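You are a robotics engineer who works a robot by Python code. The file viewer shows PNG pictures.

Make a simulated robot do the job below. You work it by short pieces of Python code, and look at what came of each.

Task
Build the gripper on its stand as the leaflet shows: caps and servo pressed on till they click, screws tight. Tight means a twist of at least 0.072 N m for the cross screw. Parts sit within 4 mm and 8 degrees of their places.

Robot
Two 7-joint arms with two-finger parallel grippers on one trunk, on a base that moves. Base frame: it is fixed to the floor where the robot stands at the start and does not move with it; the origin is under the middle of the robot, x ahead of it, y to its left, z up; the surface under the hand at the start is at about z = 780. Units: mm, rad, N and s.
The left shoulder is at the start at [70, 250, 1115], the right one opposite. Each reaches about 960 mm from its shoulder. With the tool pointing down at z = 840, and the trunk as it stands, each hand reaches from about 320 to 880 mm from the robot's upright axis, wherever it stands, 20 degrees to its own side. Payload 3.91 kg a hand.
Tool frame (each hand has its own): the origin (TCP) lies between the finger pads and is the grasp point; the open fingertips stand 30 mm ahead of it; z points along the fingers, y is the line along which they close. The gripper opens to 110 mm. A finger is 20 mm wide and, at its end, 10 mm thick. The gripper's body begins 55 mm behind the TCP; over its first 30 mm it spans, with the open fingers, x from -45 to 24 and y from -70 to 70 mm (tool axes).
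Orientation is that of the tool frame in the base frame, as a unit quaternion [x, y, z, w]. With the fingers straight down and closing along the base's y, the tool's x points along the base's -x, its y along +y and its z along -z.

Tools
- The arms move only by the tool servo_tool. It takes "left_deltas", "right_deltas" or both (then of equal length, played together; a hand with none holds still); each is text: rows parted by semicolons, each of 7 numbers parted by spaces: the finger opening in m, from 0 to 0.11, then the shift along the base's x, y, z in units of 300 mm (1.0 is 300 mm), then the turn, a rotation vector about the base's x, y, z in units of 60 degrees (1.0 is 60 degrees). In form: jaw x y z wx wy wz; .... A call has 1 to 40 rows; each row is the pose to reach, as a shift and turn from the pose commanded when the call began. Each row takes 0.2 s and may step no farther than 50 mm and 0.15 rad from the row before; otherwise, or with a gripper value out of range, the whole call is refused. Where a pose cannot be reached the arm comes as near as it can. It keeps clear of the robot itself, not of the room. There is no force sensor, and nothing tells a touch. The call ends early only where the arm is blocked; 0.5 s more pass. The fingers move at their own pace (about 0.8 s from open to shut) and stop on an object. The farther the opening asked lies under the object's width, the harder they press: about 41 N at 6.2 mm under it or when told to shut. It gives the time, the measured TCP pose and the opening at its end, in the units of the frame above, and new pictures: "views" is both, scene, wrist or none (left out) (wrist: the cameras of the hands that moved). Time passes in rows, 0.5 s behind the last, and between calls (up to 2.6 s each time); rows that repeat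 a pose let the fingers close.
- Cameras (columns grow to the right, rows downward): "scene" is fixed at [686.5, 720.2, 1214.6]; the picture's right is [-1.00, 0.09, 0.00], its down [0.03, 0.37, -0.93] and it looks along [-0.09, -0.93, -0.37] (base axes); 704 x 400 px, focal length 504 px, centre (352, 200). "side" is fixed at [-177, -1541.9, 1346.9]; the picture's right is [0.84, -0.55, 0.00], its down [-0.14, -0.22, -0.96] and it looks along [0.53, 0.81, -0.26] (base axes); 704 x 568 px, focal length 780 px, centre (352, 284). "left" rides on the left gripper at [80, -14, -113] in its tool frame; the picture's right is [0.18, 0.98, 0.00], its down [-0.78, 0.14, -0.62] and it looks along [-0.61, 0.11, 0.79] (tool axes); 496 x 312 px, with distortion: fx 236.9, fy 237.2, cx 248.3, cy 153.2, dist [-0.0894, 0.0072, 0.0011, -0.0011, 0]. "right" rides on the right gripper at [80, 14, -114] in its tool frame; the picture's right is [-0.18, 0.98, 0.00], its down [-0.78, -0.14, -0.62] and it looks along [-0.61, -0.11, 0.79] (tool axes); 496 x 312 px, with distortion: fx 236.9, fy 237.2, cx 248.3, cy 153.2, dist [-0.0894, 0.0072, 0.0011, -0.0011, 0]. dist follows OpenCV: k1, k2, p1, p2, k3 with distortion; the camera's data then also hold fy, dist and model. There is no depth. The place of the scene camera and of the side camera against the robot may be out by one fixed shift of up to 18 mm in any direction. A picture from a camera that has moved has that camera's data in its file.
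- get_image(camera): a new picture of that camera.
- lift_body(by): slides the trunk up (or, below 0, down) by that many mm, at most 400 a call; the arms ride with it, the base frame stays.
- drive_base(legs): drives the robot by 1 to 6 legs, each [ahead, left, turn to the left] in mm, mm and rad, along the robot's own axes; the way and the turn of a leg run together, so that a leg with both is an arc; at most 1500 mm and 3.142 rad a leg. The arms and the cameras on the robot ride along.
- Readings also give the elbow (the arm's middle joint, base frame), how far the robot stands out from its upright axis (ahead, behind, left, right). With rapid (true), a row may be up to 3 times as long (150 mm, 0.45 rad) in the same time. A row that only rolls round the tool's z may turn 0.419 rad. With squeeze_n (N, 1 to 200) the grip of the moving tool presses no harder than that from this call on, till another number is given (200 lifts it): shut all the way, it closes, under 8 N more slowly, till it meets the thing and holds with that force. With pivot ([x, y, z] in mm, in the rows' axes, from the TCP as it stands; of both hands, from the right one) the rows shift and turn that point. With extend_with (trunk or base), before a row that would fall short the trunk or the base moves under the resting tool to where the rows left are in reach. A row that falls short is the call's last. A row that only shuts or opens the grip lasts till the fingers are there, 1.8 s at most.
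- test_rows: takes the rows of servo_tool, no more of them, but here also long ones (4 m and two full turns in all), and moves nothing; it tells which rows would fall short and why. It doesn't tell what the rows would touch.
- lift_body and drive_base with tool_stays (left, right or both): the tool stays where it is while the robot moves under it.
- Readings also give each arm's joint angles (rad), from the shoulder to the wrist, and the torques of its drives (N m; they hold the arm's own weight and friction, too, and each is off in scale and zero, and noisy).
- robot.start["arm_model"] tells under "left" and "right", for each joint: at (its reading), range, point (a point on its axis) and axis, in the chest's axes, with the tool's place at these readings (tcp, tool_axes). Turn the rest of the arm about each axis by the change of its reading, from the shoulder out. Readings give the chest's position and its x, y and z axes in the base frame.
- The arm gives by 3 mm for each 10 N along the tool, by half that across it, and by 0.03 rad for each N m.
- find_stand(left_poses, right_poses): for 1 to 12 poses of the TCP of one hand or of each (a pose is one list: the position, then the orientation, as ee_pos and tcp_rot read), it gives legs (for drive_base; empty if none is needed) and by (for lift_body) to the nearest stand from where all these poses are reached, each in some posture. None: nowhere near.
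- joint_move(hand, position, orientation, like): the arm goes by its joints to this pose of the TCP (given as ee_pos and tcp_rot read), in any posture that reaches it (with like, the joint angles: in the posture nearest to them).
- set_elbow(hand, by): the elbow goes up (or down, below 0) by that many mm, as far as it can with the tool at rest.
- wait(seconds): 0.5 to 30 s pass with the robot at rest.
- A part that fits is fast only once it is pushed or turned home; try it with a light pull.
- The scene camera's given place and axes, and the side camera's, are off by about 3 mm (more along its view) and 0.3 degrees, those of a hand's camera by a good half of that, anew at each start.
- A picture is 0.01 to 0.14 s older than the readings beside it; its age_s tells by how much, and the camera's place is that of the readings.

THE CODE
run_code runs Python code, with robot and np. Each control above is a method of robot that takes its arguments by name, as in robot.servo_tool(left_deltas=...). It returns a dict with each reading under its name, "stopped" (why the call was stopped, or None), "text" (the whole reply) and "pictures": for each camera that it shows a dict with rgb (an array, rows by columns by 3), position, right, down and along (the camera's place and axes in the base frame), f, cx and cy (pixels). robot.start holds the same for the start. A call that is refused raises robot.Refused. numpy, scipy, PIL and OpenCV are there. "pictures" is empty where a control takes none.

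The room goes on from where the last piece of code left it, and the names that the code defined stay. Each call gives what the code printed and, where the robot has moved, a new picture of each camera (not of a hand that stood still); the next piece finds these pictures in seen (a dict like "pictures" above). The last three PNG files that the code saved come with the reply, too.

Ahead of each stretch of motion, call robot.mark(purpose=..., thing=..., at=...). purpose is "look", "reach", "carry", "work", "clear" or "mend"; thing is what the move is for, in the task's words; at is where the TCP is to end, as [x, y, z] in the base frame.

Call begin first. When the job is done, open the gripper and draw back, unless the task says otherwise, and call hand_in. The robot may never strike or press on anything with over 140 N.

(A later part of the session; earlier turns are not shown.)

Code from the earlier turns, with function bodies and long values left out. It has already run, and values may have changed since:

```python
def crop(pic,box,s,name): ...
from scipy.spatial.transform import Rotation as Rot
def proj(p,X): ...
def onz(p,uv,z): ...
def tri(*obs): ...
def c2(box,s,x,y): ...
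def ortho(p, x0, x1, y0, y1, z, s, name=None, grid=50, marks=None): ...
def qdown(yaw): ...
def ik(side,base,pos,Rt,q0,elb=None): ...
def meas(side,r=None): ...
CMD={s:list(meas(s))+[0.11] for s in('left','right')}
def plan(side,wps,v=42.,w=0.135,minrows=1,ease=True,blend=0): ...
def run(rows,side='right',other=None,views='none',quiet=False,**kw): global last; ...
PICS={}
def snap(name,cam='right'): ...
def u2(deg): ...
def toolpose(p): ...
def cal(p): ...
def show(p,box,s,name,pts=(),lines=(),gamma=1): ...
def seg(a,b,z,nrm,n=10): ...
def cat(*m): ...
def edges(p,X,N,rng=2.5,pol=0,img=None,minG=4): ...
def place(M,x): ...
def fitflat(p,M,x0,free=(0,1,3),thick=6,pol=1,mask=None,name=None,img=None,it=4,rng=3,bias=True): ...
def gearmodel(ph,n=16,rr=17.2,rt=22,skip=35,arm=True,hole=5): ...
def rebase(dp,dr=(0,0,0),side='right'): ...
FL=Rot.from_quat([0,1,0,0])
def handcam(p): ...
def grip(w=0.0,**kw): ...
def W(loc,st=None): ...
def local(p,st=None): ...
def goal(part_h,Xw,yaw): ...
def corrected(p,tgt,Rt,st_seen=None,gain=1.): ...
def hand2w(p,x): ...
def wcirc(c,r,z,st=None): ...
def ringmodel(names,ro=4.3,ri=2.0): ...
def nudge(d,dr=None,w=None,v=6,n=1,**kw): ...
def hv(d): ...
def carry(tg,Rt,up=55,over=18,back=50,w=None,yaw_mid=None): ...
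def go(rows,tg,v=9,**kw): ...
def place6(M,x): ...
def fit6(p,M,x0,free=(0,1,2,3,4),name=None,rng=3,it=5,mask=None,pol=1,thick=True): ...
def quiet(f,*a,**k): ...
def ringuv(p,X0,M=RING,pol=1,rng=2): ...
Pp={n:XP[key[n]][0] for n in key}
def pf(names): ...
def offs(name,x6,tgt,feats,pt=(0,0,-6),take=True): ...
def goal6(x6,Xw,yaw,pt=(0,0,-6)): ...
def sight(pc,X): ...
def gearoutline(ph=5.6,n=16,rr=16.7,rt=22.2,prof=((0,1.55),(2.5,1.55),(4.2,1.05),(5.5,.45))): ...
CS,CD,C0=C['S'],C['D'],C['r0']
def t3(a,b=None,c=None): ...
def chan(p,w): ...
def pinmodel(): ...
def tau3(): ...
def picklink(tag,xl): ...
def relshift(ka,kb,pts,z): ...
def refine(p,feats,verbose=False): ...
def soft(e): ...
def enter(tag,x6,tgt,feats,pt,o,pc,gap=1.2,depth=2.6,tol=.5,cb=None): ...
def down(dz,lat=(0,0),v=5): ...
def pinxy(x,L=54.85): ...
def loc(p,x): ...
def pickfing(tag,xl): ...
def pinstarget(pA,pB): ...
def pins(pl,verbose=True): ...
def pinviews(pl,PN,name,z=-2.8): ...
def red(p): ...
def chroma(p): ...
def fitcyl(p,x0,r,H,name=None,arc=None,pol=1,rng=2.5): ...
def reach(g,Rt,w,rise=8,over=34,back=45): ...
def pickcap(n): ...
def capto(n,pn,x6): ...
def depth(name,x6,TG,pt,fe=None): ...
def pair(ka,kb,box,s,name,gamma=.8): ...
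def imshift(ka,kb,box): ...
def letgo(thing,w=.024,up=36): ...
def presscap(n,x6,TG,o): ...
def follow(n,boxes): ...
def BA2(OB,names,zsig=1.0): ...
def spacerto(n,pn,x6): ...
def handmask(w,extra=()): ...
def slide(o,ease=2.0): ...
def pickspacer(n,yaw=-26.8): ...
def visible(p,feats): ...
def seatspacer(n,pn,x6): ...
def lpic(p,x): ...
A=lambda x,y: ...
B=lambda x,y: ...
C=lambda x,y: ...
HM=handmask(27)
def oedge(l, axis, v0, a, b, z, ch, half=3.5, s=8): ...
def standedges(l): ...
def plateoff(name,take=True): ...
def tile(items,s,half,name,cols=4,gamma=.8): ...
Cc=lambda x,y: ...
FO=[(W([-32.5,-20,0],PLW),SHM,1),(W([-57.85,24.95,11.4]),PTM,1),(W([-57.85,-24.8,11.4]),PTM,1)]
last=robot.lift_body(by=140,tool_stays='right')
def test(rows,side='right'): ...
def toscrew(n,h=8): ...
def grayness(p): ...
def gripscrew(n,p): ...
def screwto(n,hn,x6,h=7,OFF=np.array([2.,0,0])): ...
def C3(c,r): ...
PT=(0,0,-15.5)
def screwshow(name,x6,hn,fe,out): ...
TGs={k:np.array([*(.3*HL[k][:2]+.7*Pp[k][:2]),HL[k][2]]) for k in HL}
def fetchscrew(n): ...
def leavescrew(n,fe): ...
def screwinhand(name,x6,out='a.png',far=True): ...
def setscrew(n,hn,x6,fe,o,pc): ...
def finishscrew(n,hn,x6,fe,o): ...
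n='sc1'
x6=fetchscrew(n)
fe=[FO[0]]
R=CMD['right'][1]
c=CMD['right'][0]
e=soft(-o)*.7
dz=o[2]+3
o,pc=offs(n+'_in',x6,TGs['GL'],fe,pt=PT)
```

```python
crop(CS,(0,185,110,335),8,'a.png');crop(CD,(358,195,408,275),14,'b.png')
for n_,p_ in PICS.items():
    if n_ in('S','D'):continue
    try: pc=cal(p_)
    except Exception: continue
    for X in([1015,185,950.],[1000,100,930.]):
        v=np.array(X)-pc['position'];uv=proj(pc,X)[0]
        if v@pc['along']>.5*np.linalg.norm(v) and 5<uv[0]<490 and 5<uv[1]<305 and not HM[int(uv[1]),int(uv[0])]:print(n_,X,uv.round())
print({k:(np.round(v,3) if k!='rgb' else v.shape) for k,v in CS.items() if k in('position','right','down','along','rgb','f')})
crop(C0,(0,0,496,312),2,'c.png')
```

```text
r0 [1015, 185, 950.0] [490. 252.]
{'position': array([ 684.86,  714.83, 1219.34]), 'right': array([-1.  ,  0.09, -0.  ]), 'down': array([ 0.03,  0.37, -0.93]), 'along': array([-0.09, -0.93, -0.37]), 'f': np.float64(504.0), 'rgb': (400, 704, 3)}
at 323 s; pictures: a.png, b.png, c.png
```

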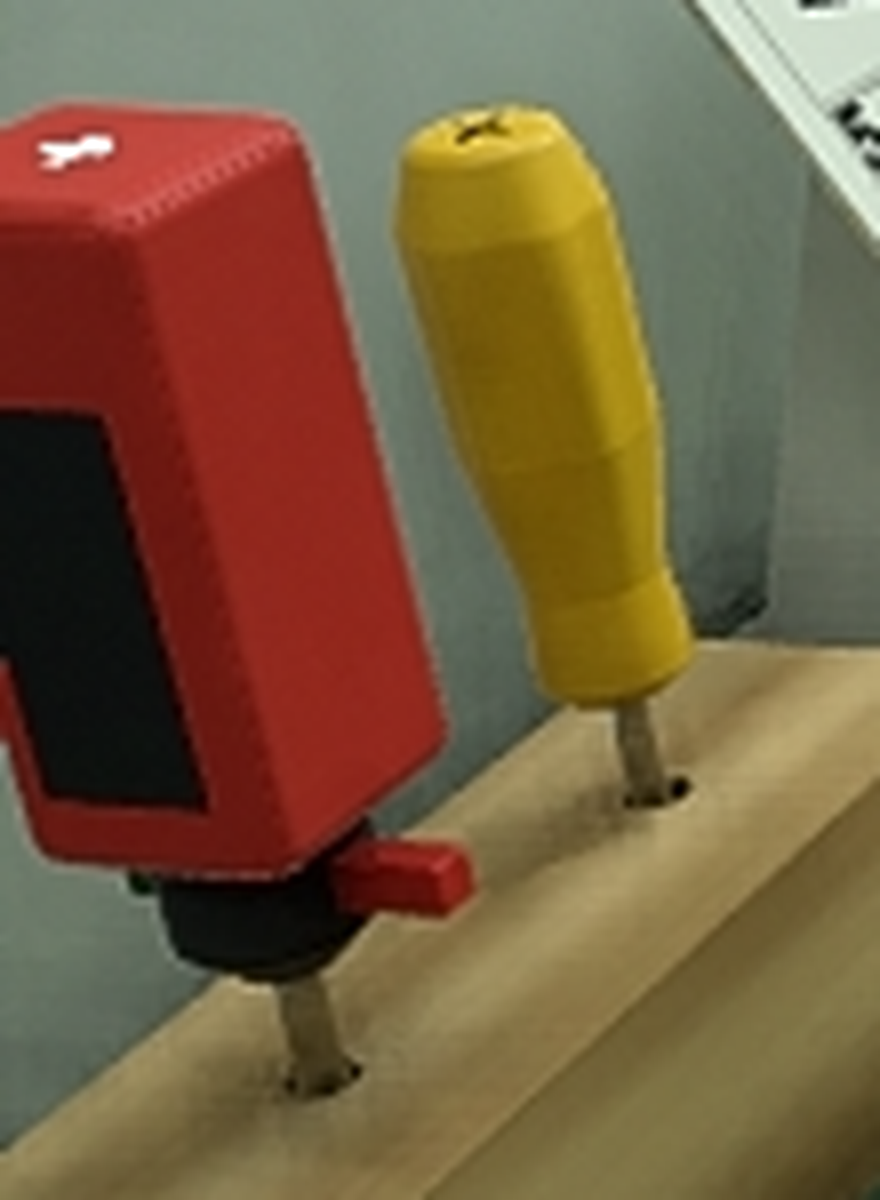

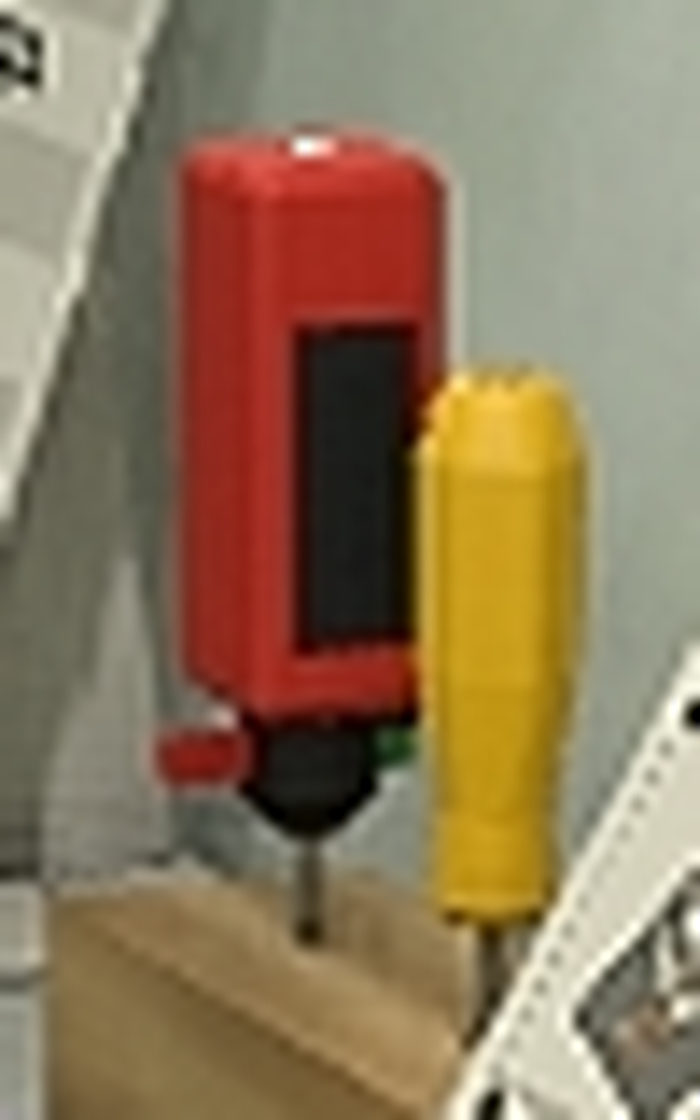

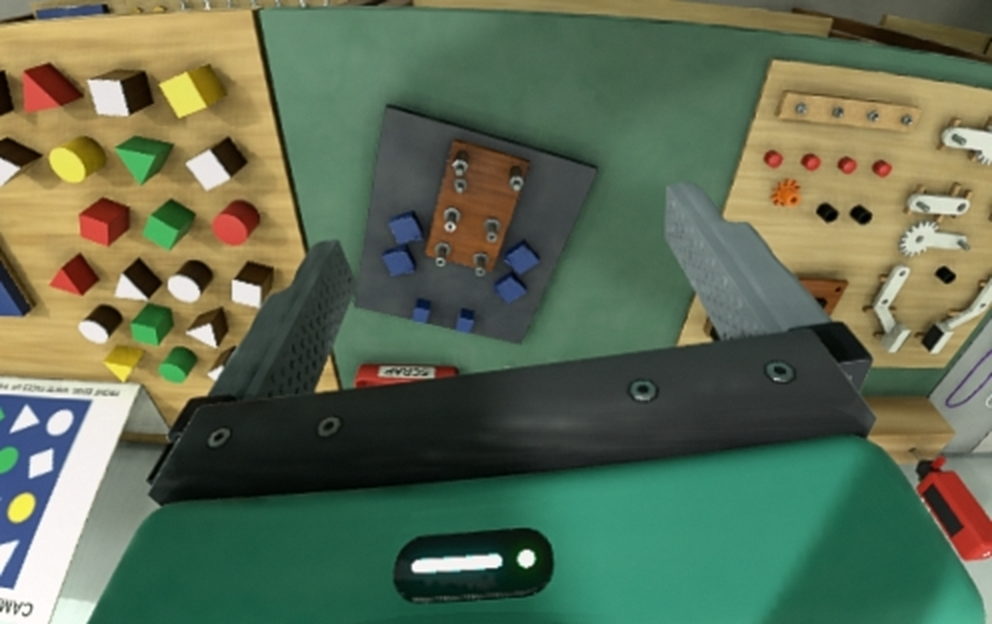

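```python
A=lambda x,y:c2((0,185),8,x,y);B=lambda x,y:c2((358,195),14,x,y)
DR={}
for nm,a,b in [('top',(77,150),(313,146)),('hole',(323,1078),(310,938)),('nose',(300,968),(310,835)),('red end',(460,882),(165,760)),('ytop',(483,130),(503,378)),('ybot',(628,690),(490,915))]:
    X,e=tri((CS,A(*a)),(CD,B(*b)));DR[nm]=X;print(nm,X,e)
def boxl(c,yaw,wx,wy,z0,z1):
    R=Rot.from_euler('z',yaw,degrees=True);P=np.array([[sx*wx/2,sy*wy/2,0] for sx,sy in((1,1),(1,-1),(-1,-1),(-1,1),(1,1))]);P=R.apply(P)+[c[0],c[1],0]
    return [P+[0,0,z0],P+[0,0,z1]]+[np.array([q+[0,0,z0],q+[0,0,z1]]) for q in P[:4]]
T=DR['top'];L=[(l,(0,255,255)) for l in boxl(T,-12,44,44,T[2]-115,T[2])]
show(CS,(0,185,110,335),7,'a.png',lines=L);show(CD,(358,195,408,275),12,'b.png',lines=L)
crop(C0,(440,205,496,295),11,'c.png')
```

```text
top [1019.89  156.68 1007.48] [0.49, 0.19]
hole [1020.91  155.93  851.69] [0.1, 0.05]
nose [1020.23  155.83  872.03] [0.34, 0.15]
red end [990.35 162.32 889.55] [0.23, 0.1]
ytop [1006.18   74.7   977.02] [0.08, 0.04]
ybot [1004.17   74.37  873.94] [0.72, 0.36]
at 323 s; pictures: a.png, b.png, c.png
```

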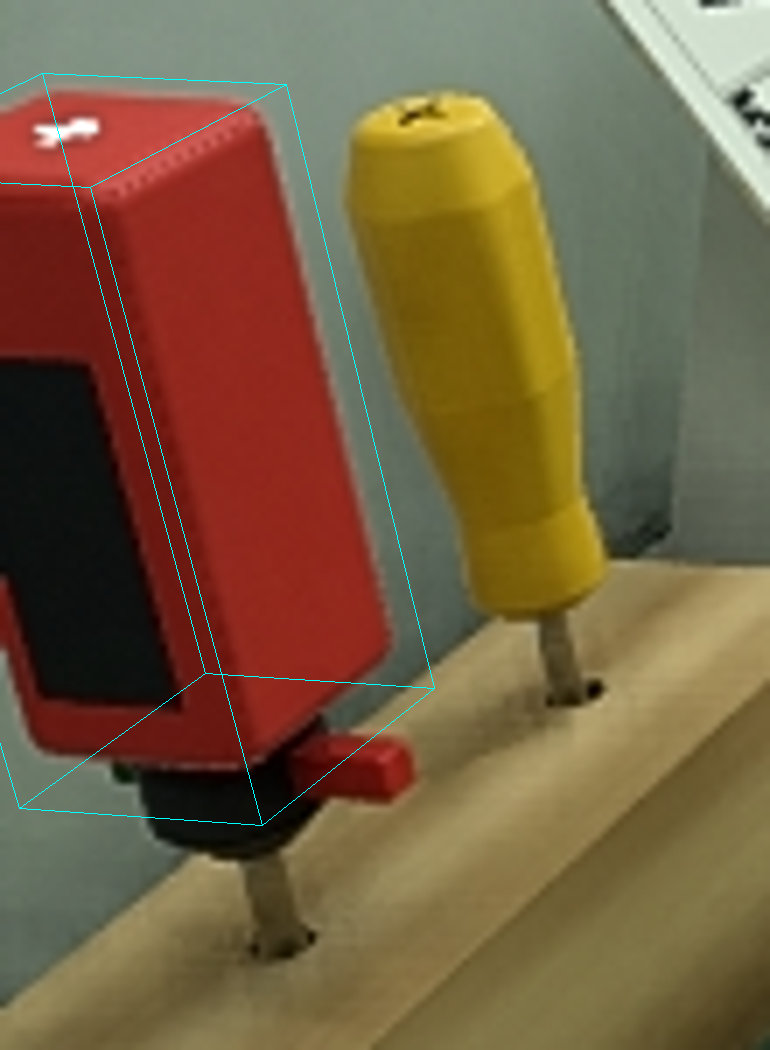

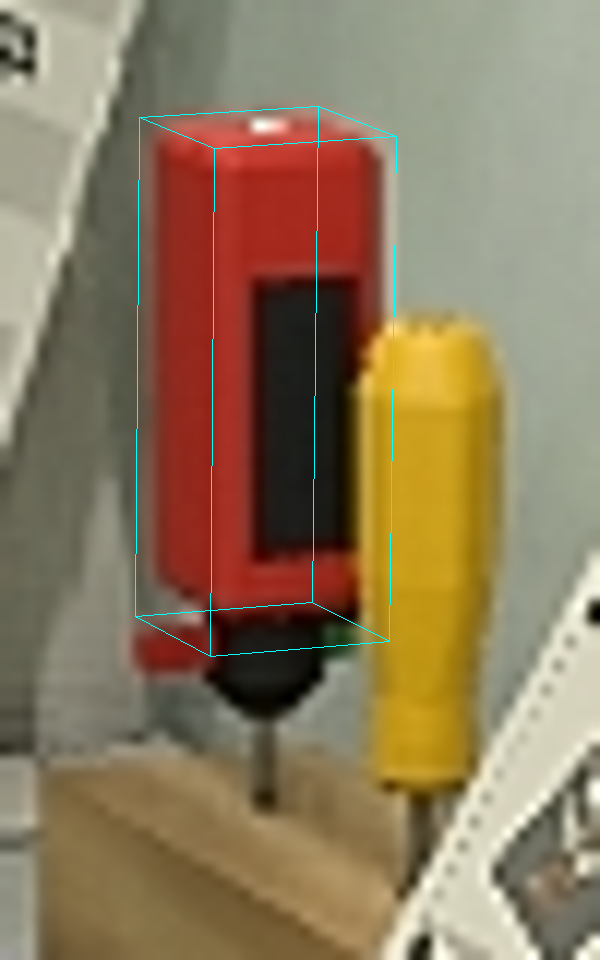

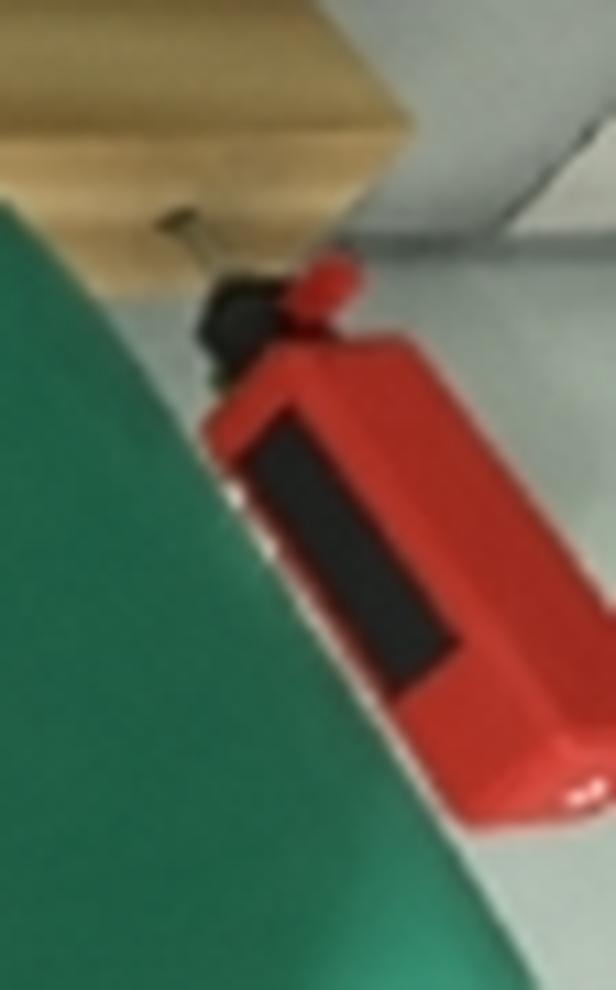

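```python
DT=np.array([1020.2,156.3,1007.5])
PO=[(DT+[0,0,-47.5],-12),(DT+[0,0,50],-12),(np.array([800,-100,1080.]),-20),(np.array([582,-411,1000.]),-27),(np.array([636,-394,1030.]),-27),(np.array([618,-429,1000.]),-27),(np.array([778,-125,850.]),-12),(np.array([558,-388,880.]),-27)]
r=robot.find_stand(right_poses=[[*map(float,p_),*map(float,qdown(y).as_quat())] for p_,y in PO]);print(r['text'])
pl=seen['left'] if 'left' in seen else robot.get_image(camera='left')['pictures']['left']
print([onz(pl,uv,0).round() for uv in[(290,132),(380,88),(490,40)]])
```

```text
legs: [[75.0, 75.0, 0.0], [0.0, 0.0, 0.524]]
by: 0.0
[array([ 731., 1151.,    0.]), array([ 157., 1284.,    0.]), array([-475., 1465.,    0.])]
at 323 s; pictures: scene, side
```

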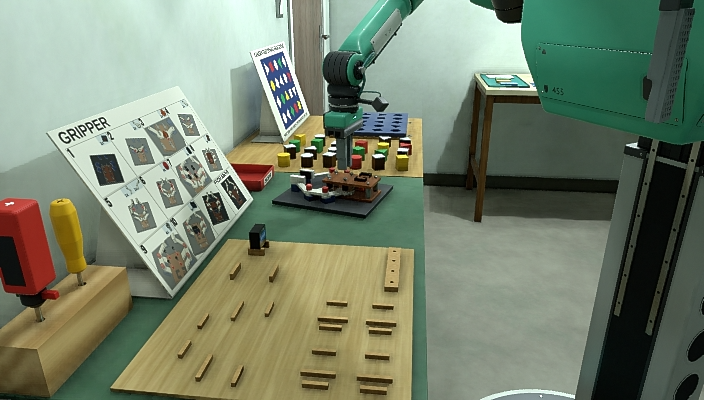

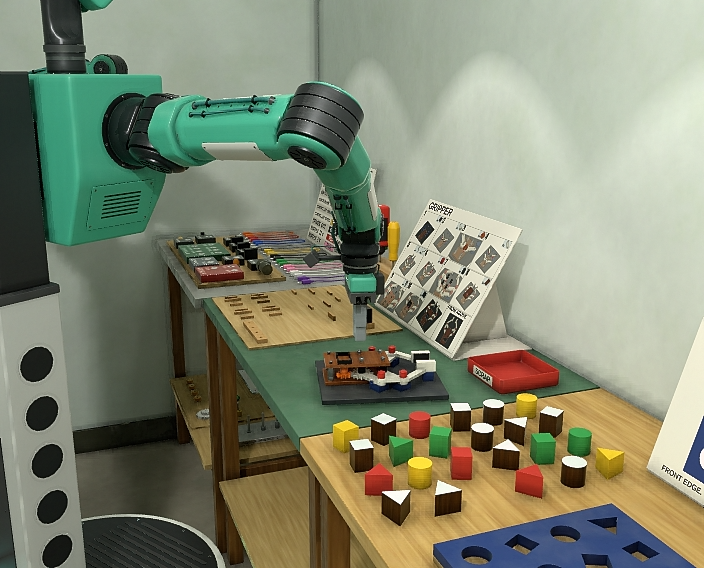

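```python
q0=np.array(last['right_joint angles'])
for base in[(194,94,50,1248),(185,100,40,1248),(195,150,30,1248),(205,210,20,1248),(195,150,35,1248),(180,60,45,1248)]:
    print(base,'n.p',round(.978*base[0]-.207*base[1]))
    for i in(0,1,3,4,6,7):
        p_,y=PO[i];q,e,el=ik('right',base,p_,qdown(y).as_matrix(),q0);print('  ',i,q.round(2),'err %.1f'%e,el.round())
print(robot.start['text'][:1500])
```

```text
(194, 94, 50, 1248) n.p 170
   0 [ 1.33  1.23 -1.51  1.36 -1.61  1.4  -1.93] err 0.0 [ 806. -139. 1215.]
   1 [ 1.48  1.25 -1.45  1.39 -1.6   1.6  -1.93] err 0.0 [ 806. -146. 1239.]
   3 [ 0.13  2.36 -2.2   2.07 -2.37 -0.45 -1.4 ] err 0.0 [ 620. -241. 1517.]
   4 [ 0.45  2.55 -1.97  2.06 -0.75  0.45 -2.98] err 26.2 [ 516. -282. 1534.]
   6 [ 1.02  1.94 -1.87  2.09 -1.85  0.77 -1.82] err 0.0 [ 648. -344. 1309.]
   7 [ 0.6   2.24 -2.42  2.05 -2.08 -0.12 -1.77] err 0.0 [ 578. -336. 1436.]
(185, 100, 40, 1248) n.p 160
   0 [ 1.38  0.94 -1.53  1.17 -1.63  1.43 -2.  ] err 0.0 [ 786. -126. 1203.]
   1 [ 1.52  0.96 -1.5   1.21 -1.61  1.59 -1.99] err 0.0 [ 787. -132. 1240.]
   3 [ 0.58  2.55 -1.89  2.12 -0.96  0.48 -2.92] err 0.0 [ 410. -350. 1512.]
   4 [ 0.62  2.55 -1.71  2.09 -1.01  0.65 -2.77] err 0.0 [ 405. -354. 1507.]
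   6 [ 1.04  1.72 -1.73  2.03 -1.84  0.93 -1.84] err 0.0 [ 625. -376. 1266.]
   7 [ 0.34  2.16 -2.01  2.1  -1.99 -0.03 -1.79] err 0.0 [ 556. -362. 1440.]
(195, 150, 30, 1248) n.p 160
   0 [ 1.4   0.76 -1.54  1.1  -1.64  1.44 -2.07] err 0.0 [ 767. -109. 1199.]
   1 [ 1.54  0.78 -1.52  1.14 -1.6   1.59 -2.05] err 0.0 [ 768. -116. 1241.]
   3 [ 1.2   2.51 -1.74  2.05 -1.47  1.1  -2.65] err 0.0 [ 252. -397. 1357.]
   4 [ 1.21  2.41 -1.6   2.01 -1.44  1.21 -2.57] err 0.0 [ 288. -410. 1348.]
   6 [ 1.07  1.58 -1.68  1.96 -1.82  1.01 -1.95] err 0.0 [ 588. -373. 1240.]
   7 [ 1.1   2.32 -2.06  2.04 -1.65  0.68 -2.47] err 0.0 [ 326. -415. 1358.]
(205, 210, 20, 1248) n.p 157
   0 [ 1.41  0.6  -1.55  1.01 -1.64  1.45 -2.17] err 0.0 [ 741.  -83. 1197.]
   1 [ 1.54  0.62 -1.52  1.05 -1.6   1.59 -2.15] err 0.0 [ 743.  -89. 1241.]
   3 [ 1.22  2.28 -1.65  1.92 -1.47  1.17 -2.71] err 0.0 [ 242. -377. 1333.]
   4 [ 1.22  2.18 -1.52  1.89 -1.45  1.28 -2.63] err 0.0 [ 280. -388. 1323.]
   6 [ 1.11  1.45 -1.65  1.87 -1.8   1.08 -2.1 ] err 0.0 [ 544. -351. 1218.]
   7 [ 1.13  2.15 -1.95  1.93 -1.59  0.8  -2.59] err 0.0 [ 292. -389. 1328.]
(195, 150, 35, 1248) n.p 160
   0 [ 1.39  0.91 -1.53  1.2  -1.63  1.43 -2.03] err 0.0 [ 776. -118. 1203.]
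   1 [ 1.53  0.93 -1.5   1.23 -1.6   1.59 -2.02] err 0.0 [ 778. -124. 1240.]
   3 [ 0.86  2.55 -1.83  2.03 -1.21  0.76 -2.82] err 0.0 [ 328. -354. 1453.]
   4 [ 1.23  2.53 -1.66  2.   -1.43  1.2  -2.63] err 0.0 [ 290. -389. 1353.]
   6 [ 1.04  1.7  -1.72  1.99 -1.81  0.94 -1.95] err 0.0 [ 597. -360. 1263.]
   7 [ 0.11  2.1  -1.84  2.02 -2.2  -0.15 -1.56] err 0.0 [ 573. -321. 1434.]
(180, 60, 45, 1248) n.p 164
   0 [ 1.37  0.99 -1.52  1.17 -1.62  1.42 -1.97] err 0.0 [ 796. -133. 1205.]
   1 [ 1.52  1.01 -1.49  1.2  -1.61  1.59 -1.95] err 0.0 [ 797. -139. 1239.]
   3 [ 0.47  2.55 -1.96  2.19 -0.83  0.34 -2.98] err 5.2 [ 465. -346. 1532.]
   4 [ 0.37  2.55 -1.77  2.15 -0.69  0.44 -2.98] err 6.2 [ 488. -324. 1546.]
   6 [ 1.03  1.75 -1.75  2.05 -1.85  0.9  -1.75] err 0.0 [ 650. -383. 1273.]
   7 [ 1.01  2.48 -2.25  2.17 -1.78  0.48 -2.24] err 0.0 [ 398. -440. 1400.]
time_s: 0.0
left_ee_pos: [419.3, 64.1, 1048.9]
left_tcp_rot: [0.0, 1.0, 0.001, 0.0]
left_gripper_width: 109.9
left_joint angles: [1.454, 0.424, -1.073, 2.124, 1.719, -2.009, 1.705]
left_joint torques: [15.83, 1.46, 6.95, -1.26, -0.05, 0.18, 0.06]
left_elbow: [440.5, 399.8, 1081.6]
right_ee_pos: [465.8, -345.0, 1099.5]
right_tcp_rot: [0.0, 1.0, 0.0, -0.001]
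right_gripper_width: 110.1
right_joint angles: [1.602, 1.136, -1.093, 2.039, -1.316, 2.011, -2.18]
right_joint torques: [16.08, -0.53, 7.87, -1.93, 0.0, -0.01, 0.0]
right_elbow: [253.8, -606.8, 1132.3]
trunk travel left (down, up): [-550.0, 390.0]
robot x, y, heading: [-4.3, 0.7, -0.003]
stands out: [521.0, 290.0, 476.0, 688.0]
chest position: [4.3, -0.6, 1113.9]
chest axes: [[1.0, 0.0, -0.0035], [0.0, 1.0, 0.0011], [0.0035, -0.0011, 1.0]]
at 323 s; pictures: none, as the robot has not moved
```

```python
pl=robot.get_image(camera='left')['pictures']['left']
cs=[onz(pl,uv,778) for uv in[(165,42),(215,108),(262,180)]];print(np.round(cs),[round(.978*c_[0]-.207*c_[1]) for c_ in cs],[round(np.hypot(c_[0]-205,c_[1]-190)) for c_ in cs])
print('leaflet top left',tri((CS,(47,133)),(CD,(430,198))),'top right',tri((CS,(177,87)),(CD,(522,229))))
if min(np.hypot(c_[0]-205,c_[1]-190) for c_ in cs)>320:
    robot.mark(purpose='reach',thing='power screwdriver',at=(DT-[0,0,47.5]).tolist())
    last=robot.drive_base(legs=[[118,162,0]]);print(last['text'])
```

```text
[[539. 332. 778.]
 [580. 502. 778.]
 [661. 754. 778.]] [458, 463, 491] [363, 488, 725]
leaflet top left (array([1049.89,  -18.92, 1045.88]), [1.15, 0.61]) top right (array([ 962.13, -427.69, 1044.03]), [0.7, 0.71])
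time_s: 324.8
left_ee_pos: [456.3, 623.8, 1169.9]
left_tcp_rot: [-0.3, 0.954, 0.0, -0.001]
left_gripper_width: 109.9
left_joint angles: [1.662, 1.286, -1.293, 2.344, 1.85, -1.812, 1.354]
left_joint torques: [9.45, 0.65, 7.0, -2.1, -0.05, 0.25, -0.02]
left_elbow: [177.6, 854.0, 1268.0]
right_ee_pos: [653.4, -183.6, 893.8]
right_tcp_rot: [0.236, 0.972, -0.001, -0.001]
right_gripper_width: 18.7
right_joint angles: [1.063, 1.791, -1.681, 2.225, -1.88, 1.03, -1.801]
right_joint torques: [2.91, 10.16, 6.62, 1.77, -0.03, -0.08, -0.05]
right_elbow: [434.3, -410.7, 1279.7]
trunk travel left (down, up): [-684.0, 256.0]
robot x, y, heading: [204.0, 193.2, 0.348]
stands out: [436.0, 290.0, 702.0, 715.0]
chest position: [206.7, 192.5, 1248.9]
chest axes: [[0.9398, 0.3417, -0.0017], [-0.3417, 0.9398, 0.0005], [0.0018, 0.0001, 1.0]]
at 325 s; pictures: scene, right, left, side
```

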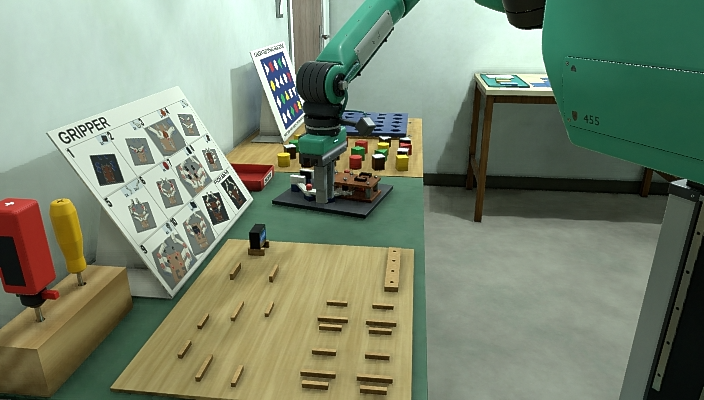

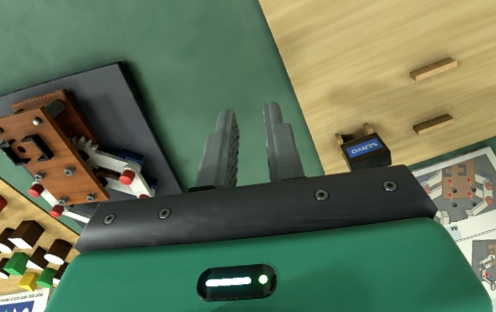

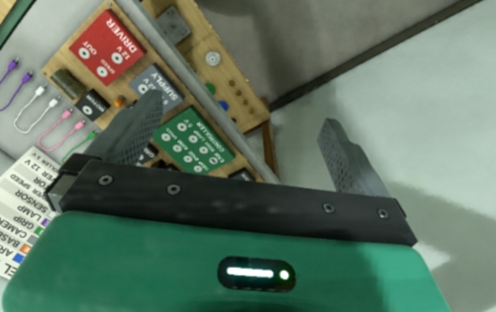

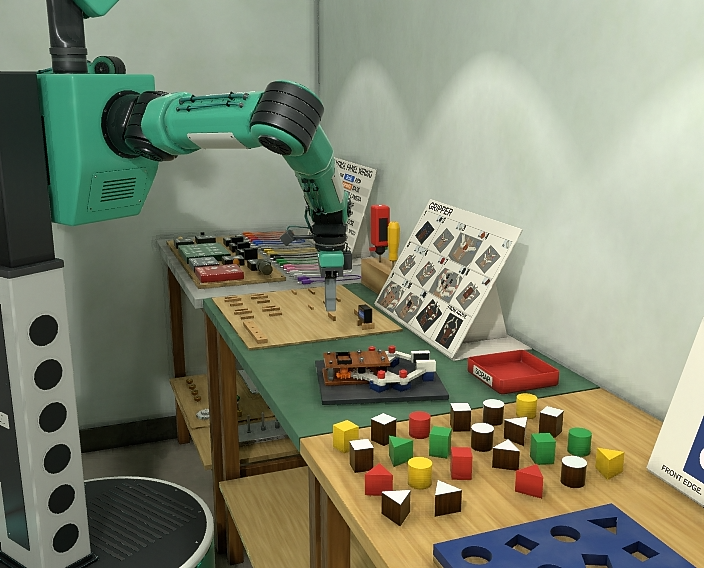

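```python
snap('drv')
p,R=meas('right');yw=(R*FL).as_euler('ZYX',degrees=True)[0];print(yw)
CMD['right']=[p.copy(),qdown(yw),.018];CMD['left'][0]=meas('left')[0].copy()
g=DT+[0,0,-47.5]-.5*u2(78);Rt=qdown(-12.2)
robot.mark(purpose='reach',thing='power screwdriver',at=g.tolist())
rows=plan('right',[(p+[25,35,45],None,.03),(np.array([900,135,1062.]),Rt,.058),(g+[0,0,92],Rt,.058)],blend=1.2)
test(rows+[(g,Rt,.058)])
run(rows);p=snap('dh');crop(p,(170,30,330,180),7,'a.png')
```

```text
-27.294578450438415
every row is in reach
t=328.7 right at [1019.4  156.  1051.4] err [-0.7   0.19 -0.6 ] rot err(mrad) [-3.6  4.4 -3.5] w 57.3 q [ 1.48  0.6  -1.39  1.07 -1.7   1.65 -2.12] tau [28.71  1.29  7.77  1.12  0.   -0.04  0.02]
at 329 s; pictures: scene, right, side, a.png
```

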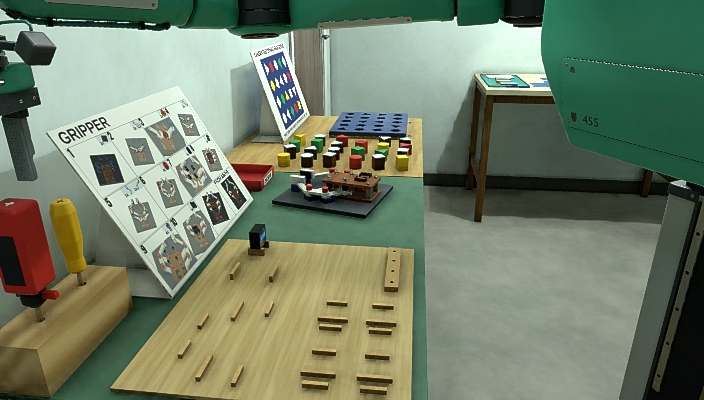

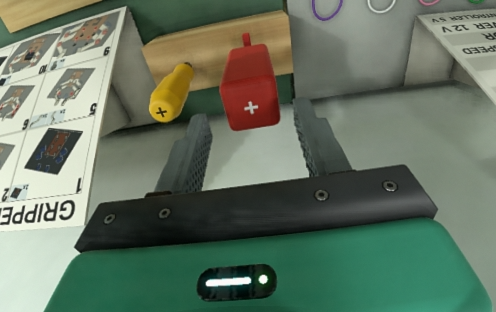

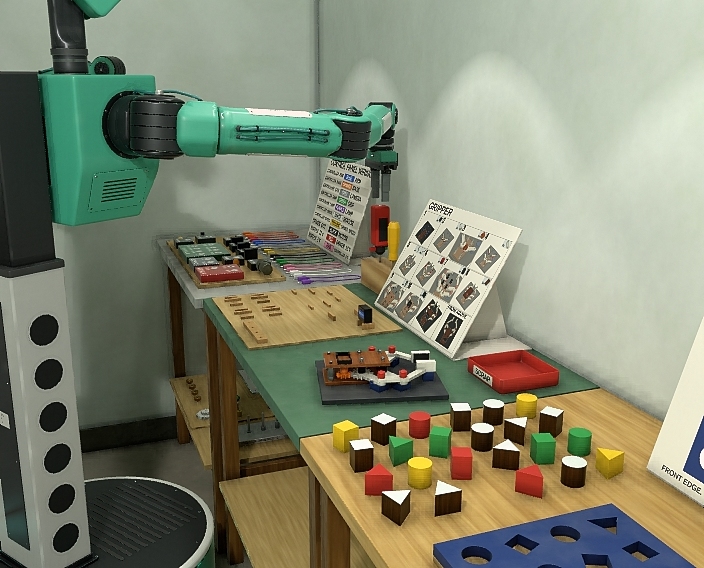

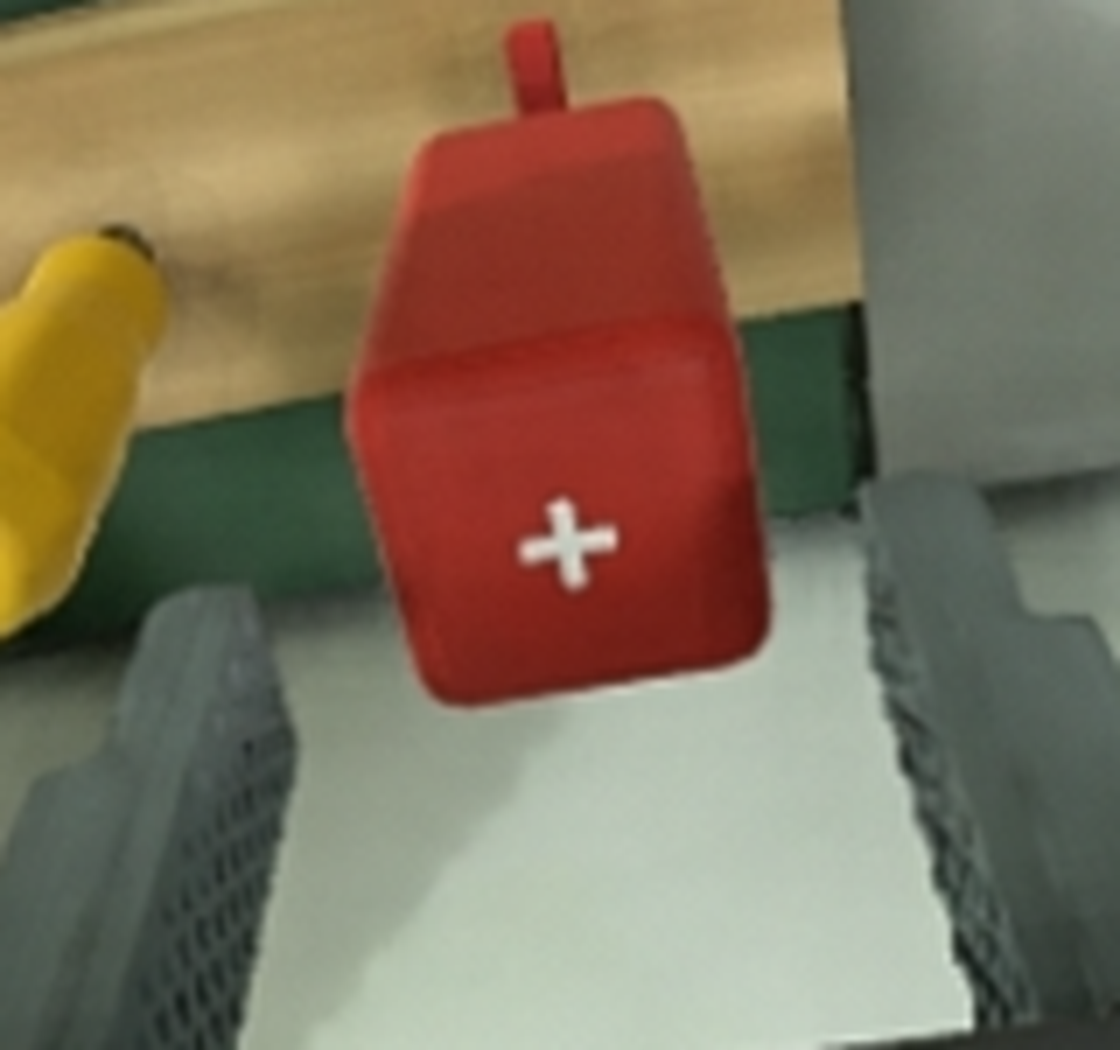

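```python
pc=cal(p);E=lambda x,y:c2((170,30),7,x,y)
print(tri((pc,E(568,545)),(CS,A(77,150)),(CD,B(313,146))))
print('wall foot',[round(float(onz(pc,E(*a),782)[:2]@[.978,-.207])) for a in[(100,650),(820,515)]],'block far edge',[onz(pc,E(*a),852).round(1) for a in[(140,432),(860,303)]])
hp=handcam(p);z=1007.5-toolpose(p)[0][2]
print('cross in hand',onz(hp,E(568,545),z),'slide end',onz(hp,E(530,22),z-114),'near bottom edge',onz(hp,E(440,132),z-104),onz(hp,E(650,97),z-104),'far top edge',onz(hp,E(470,708),z-1.5),onz(hp,E(740,662),z-1.5))
ortho(hp,-40,30,-35,35,z-2,12,'a.png',grid=10)
crop(robot.get_image(camera='scene')['pictures']['scene'],(0,100,110,335),5,'b.png')
```

```text
(array([1019.89,  156.71, 1007.48]), [0.02, 0.49, 0.19])
wall foot [1085, 1081] block far edge [array([1036.4,   57.4,  852. ]), array([1066.9,  198.8,  852. ])]
cross in hand [  0.26   0.98 -44.25] slide end [ -30.41    1.56 -158.25] near bottom edge [ -19.24  -14.32 -148.25] [ -18.64   17.7  -148.25] far top edge [ 19.28 -13.69 -45.75] [ 18.69  17.29 -45.75]
at 329 s; pictures: a.png, b.png
```

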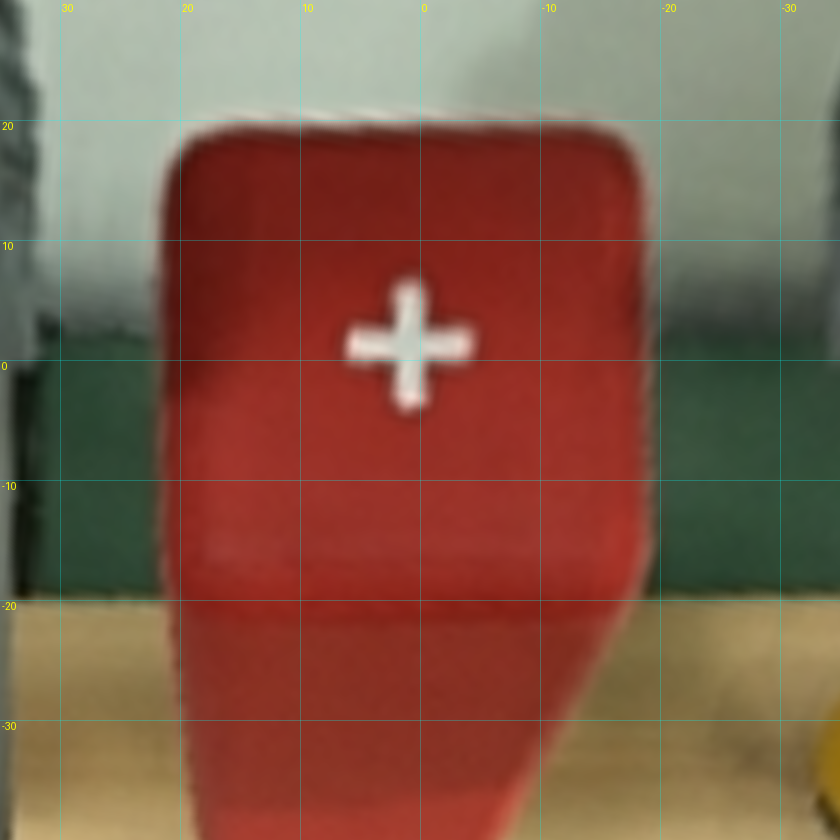

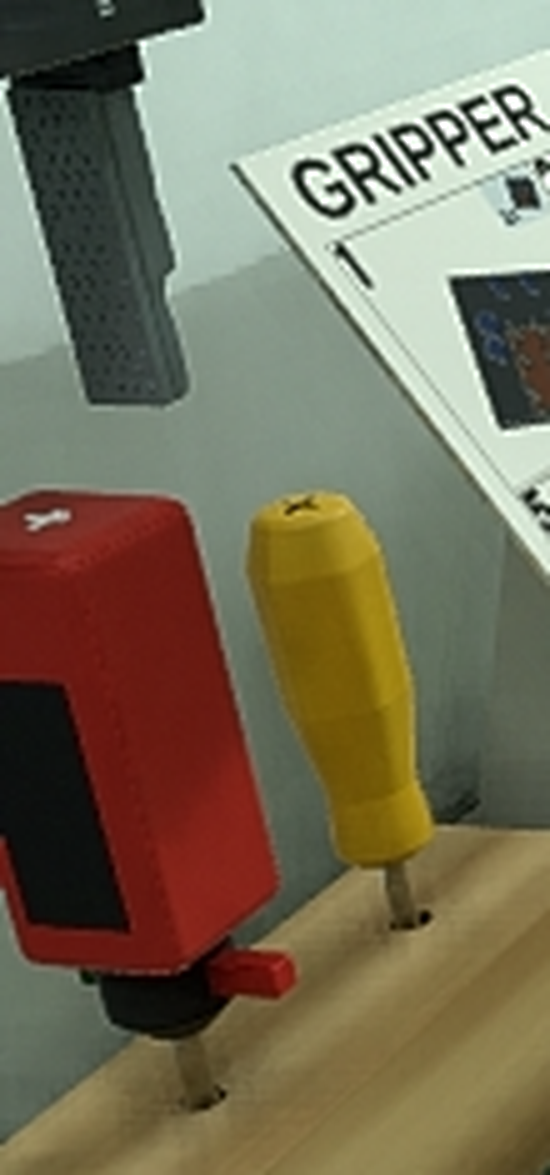

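```python
c=CMD['right'][0];g=c+[.3,.3,0];g[2]=960.3
run(plan('right',[(g,None,.058)],v=26))
p=snap('dd');tau_empty=np.array(last['right_joint torques'])
grip(0.0,squeeze_n=200);p=snap('dc');DG=CMD['right'][0].copy();DGa=meas('right')[0]
crop(p,(150,0,350,200),6,'a.png')
SC_grip=robot.get_image(camera='scene')['pictures']['scene'];crop(SC_grip,(0,120,110,335),5,'b.png')
```

```text
t=330.3 right at [1021.2  155.9  959.9] err [ 0.8  -0.21 -0.4 ] rot err(mrad) [-1.6  4.2 -3.5] w 57.3 q [ 1.36  0.58 -1.42  1.02 -1.74  1.51 -2.14] tau [28.8   2.08  7.79  1.3  -0.04 -0.03 -0.04]
t=331.4 right at [1021.1  155.8  959.8] err [ 0.7  -0.31 -0.5 ] rot err(mrad) [-3.6  4.4 -3.5] w 41.7 q [ 1.36  0.58 -1.42  1.02 -1.74  1.51 -2.14] tau [29.    2.47  7.66  0.89  0.    0.08 -0.05]
at 331 s; pictures: scene, right, side, a.png, b.png
```

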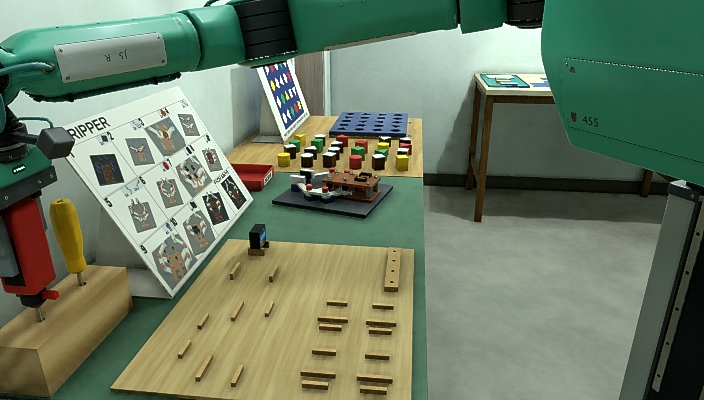

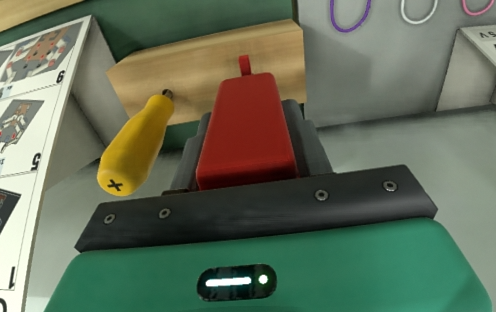

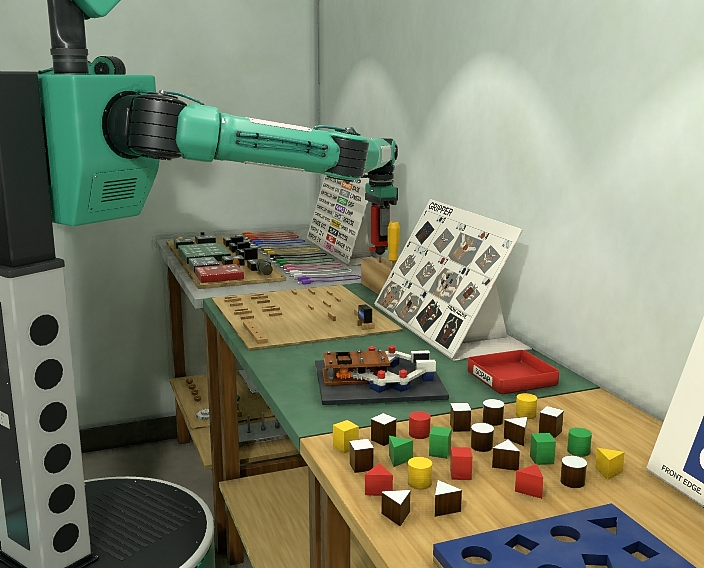

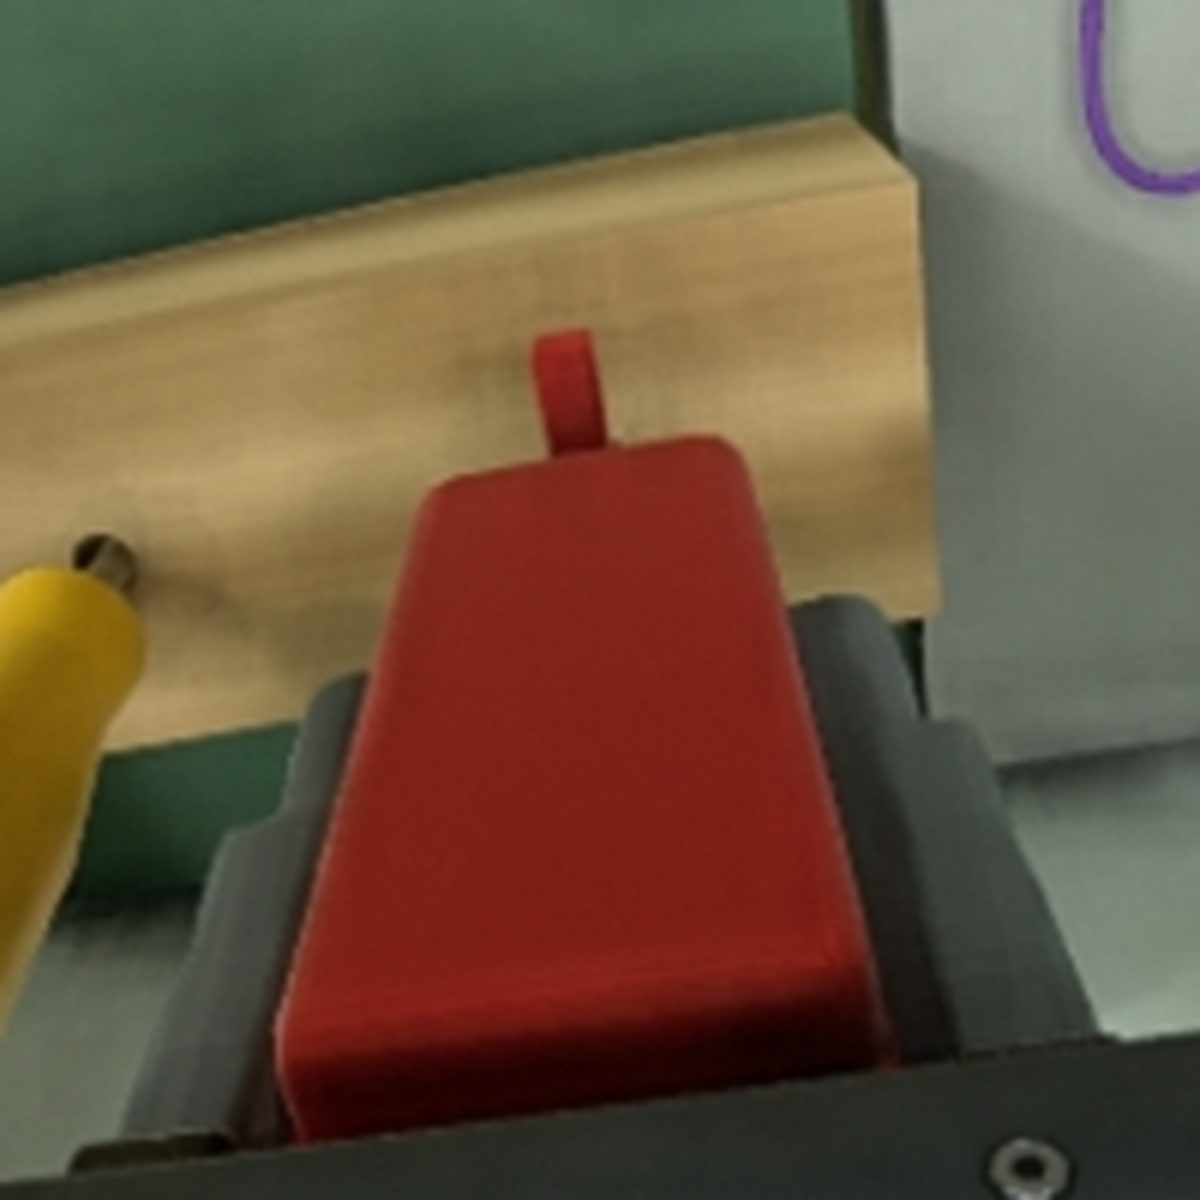

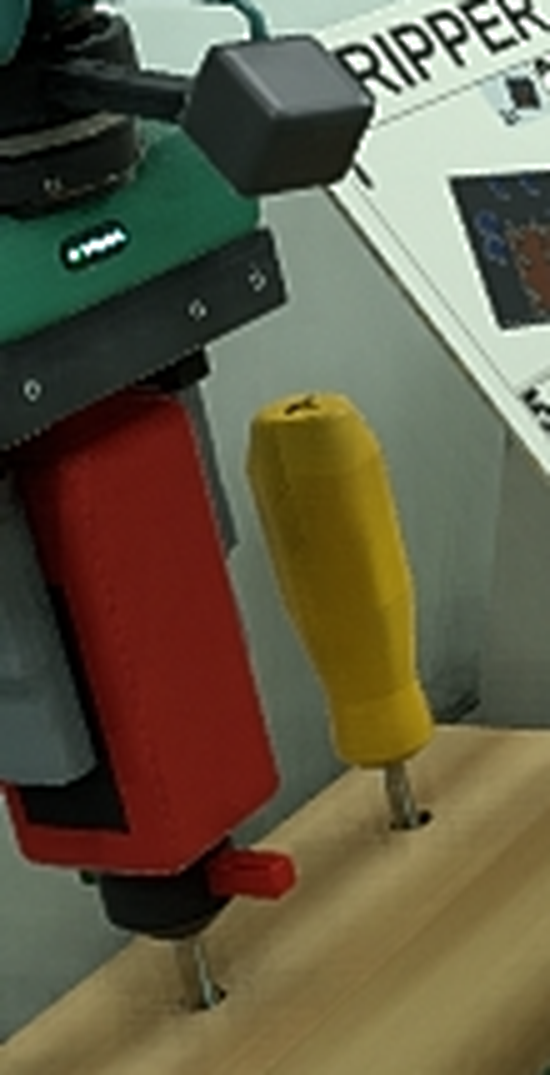

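```python
robot.mark(purpose='carry',thing='power screwdriver',at=[*Pp['LL'][:2].tolist(),1000.])
c=CMD['right'][0];R=CMD['right'][1]
run([(c+[0,0,z],R,0) for z in(5,18,38,60,76,82)])
p=snap('du');crop(p,(210,20,290,100),12,'a.png')
SC_up=robot.get_image(camera='scene')['pictures']['scene'];SD_up=robot.get_image(camera='side')['pictures']['side']
crop(SC_up,(0,215,70,335),9,'b.png');crop(SD_up,(358,195,408,275),12,'c.png')
```

```text
t=333.0 right at [1019.5  155.9 1041.7] err [-0.9  -0.21 -0.6 ] rot err(mrad) [-7.3  6.8 -3.5] w 41.7 q [ 1.46  0.6  -1.39  1.07 -1.71  1.64 -2.12] tau [30.83  1.6   9.1   1.16 -0.02  0.01  0.03]
at 333 s; pictures: scene, right, side, a.png, b.png, c.png
```

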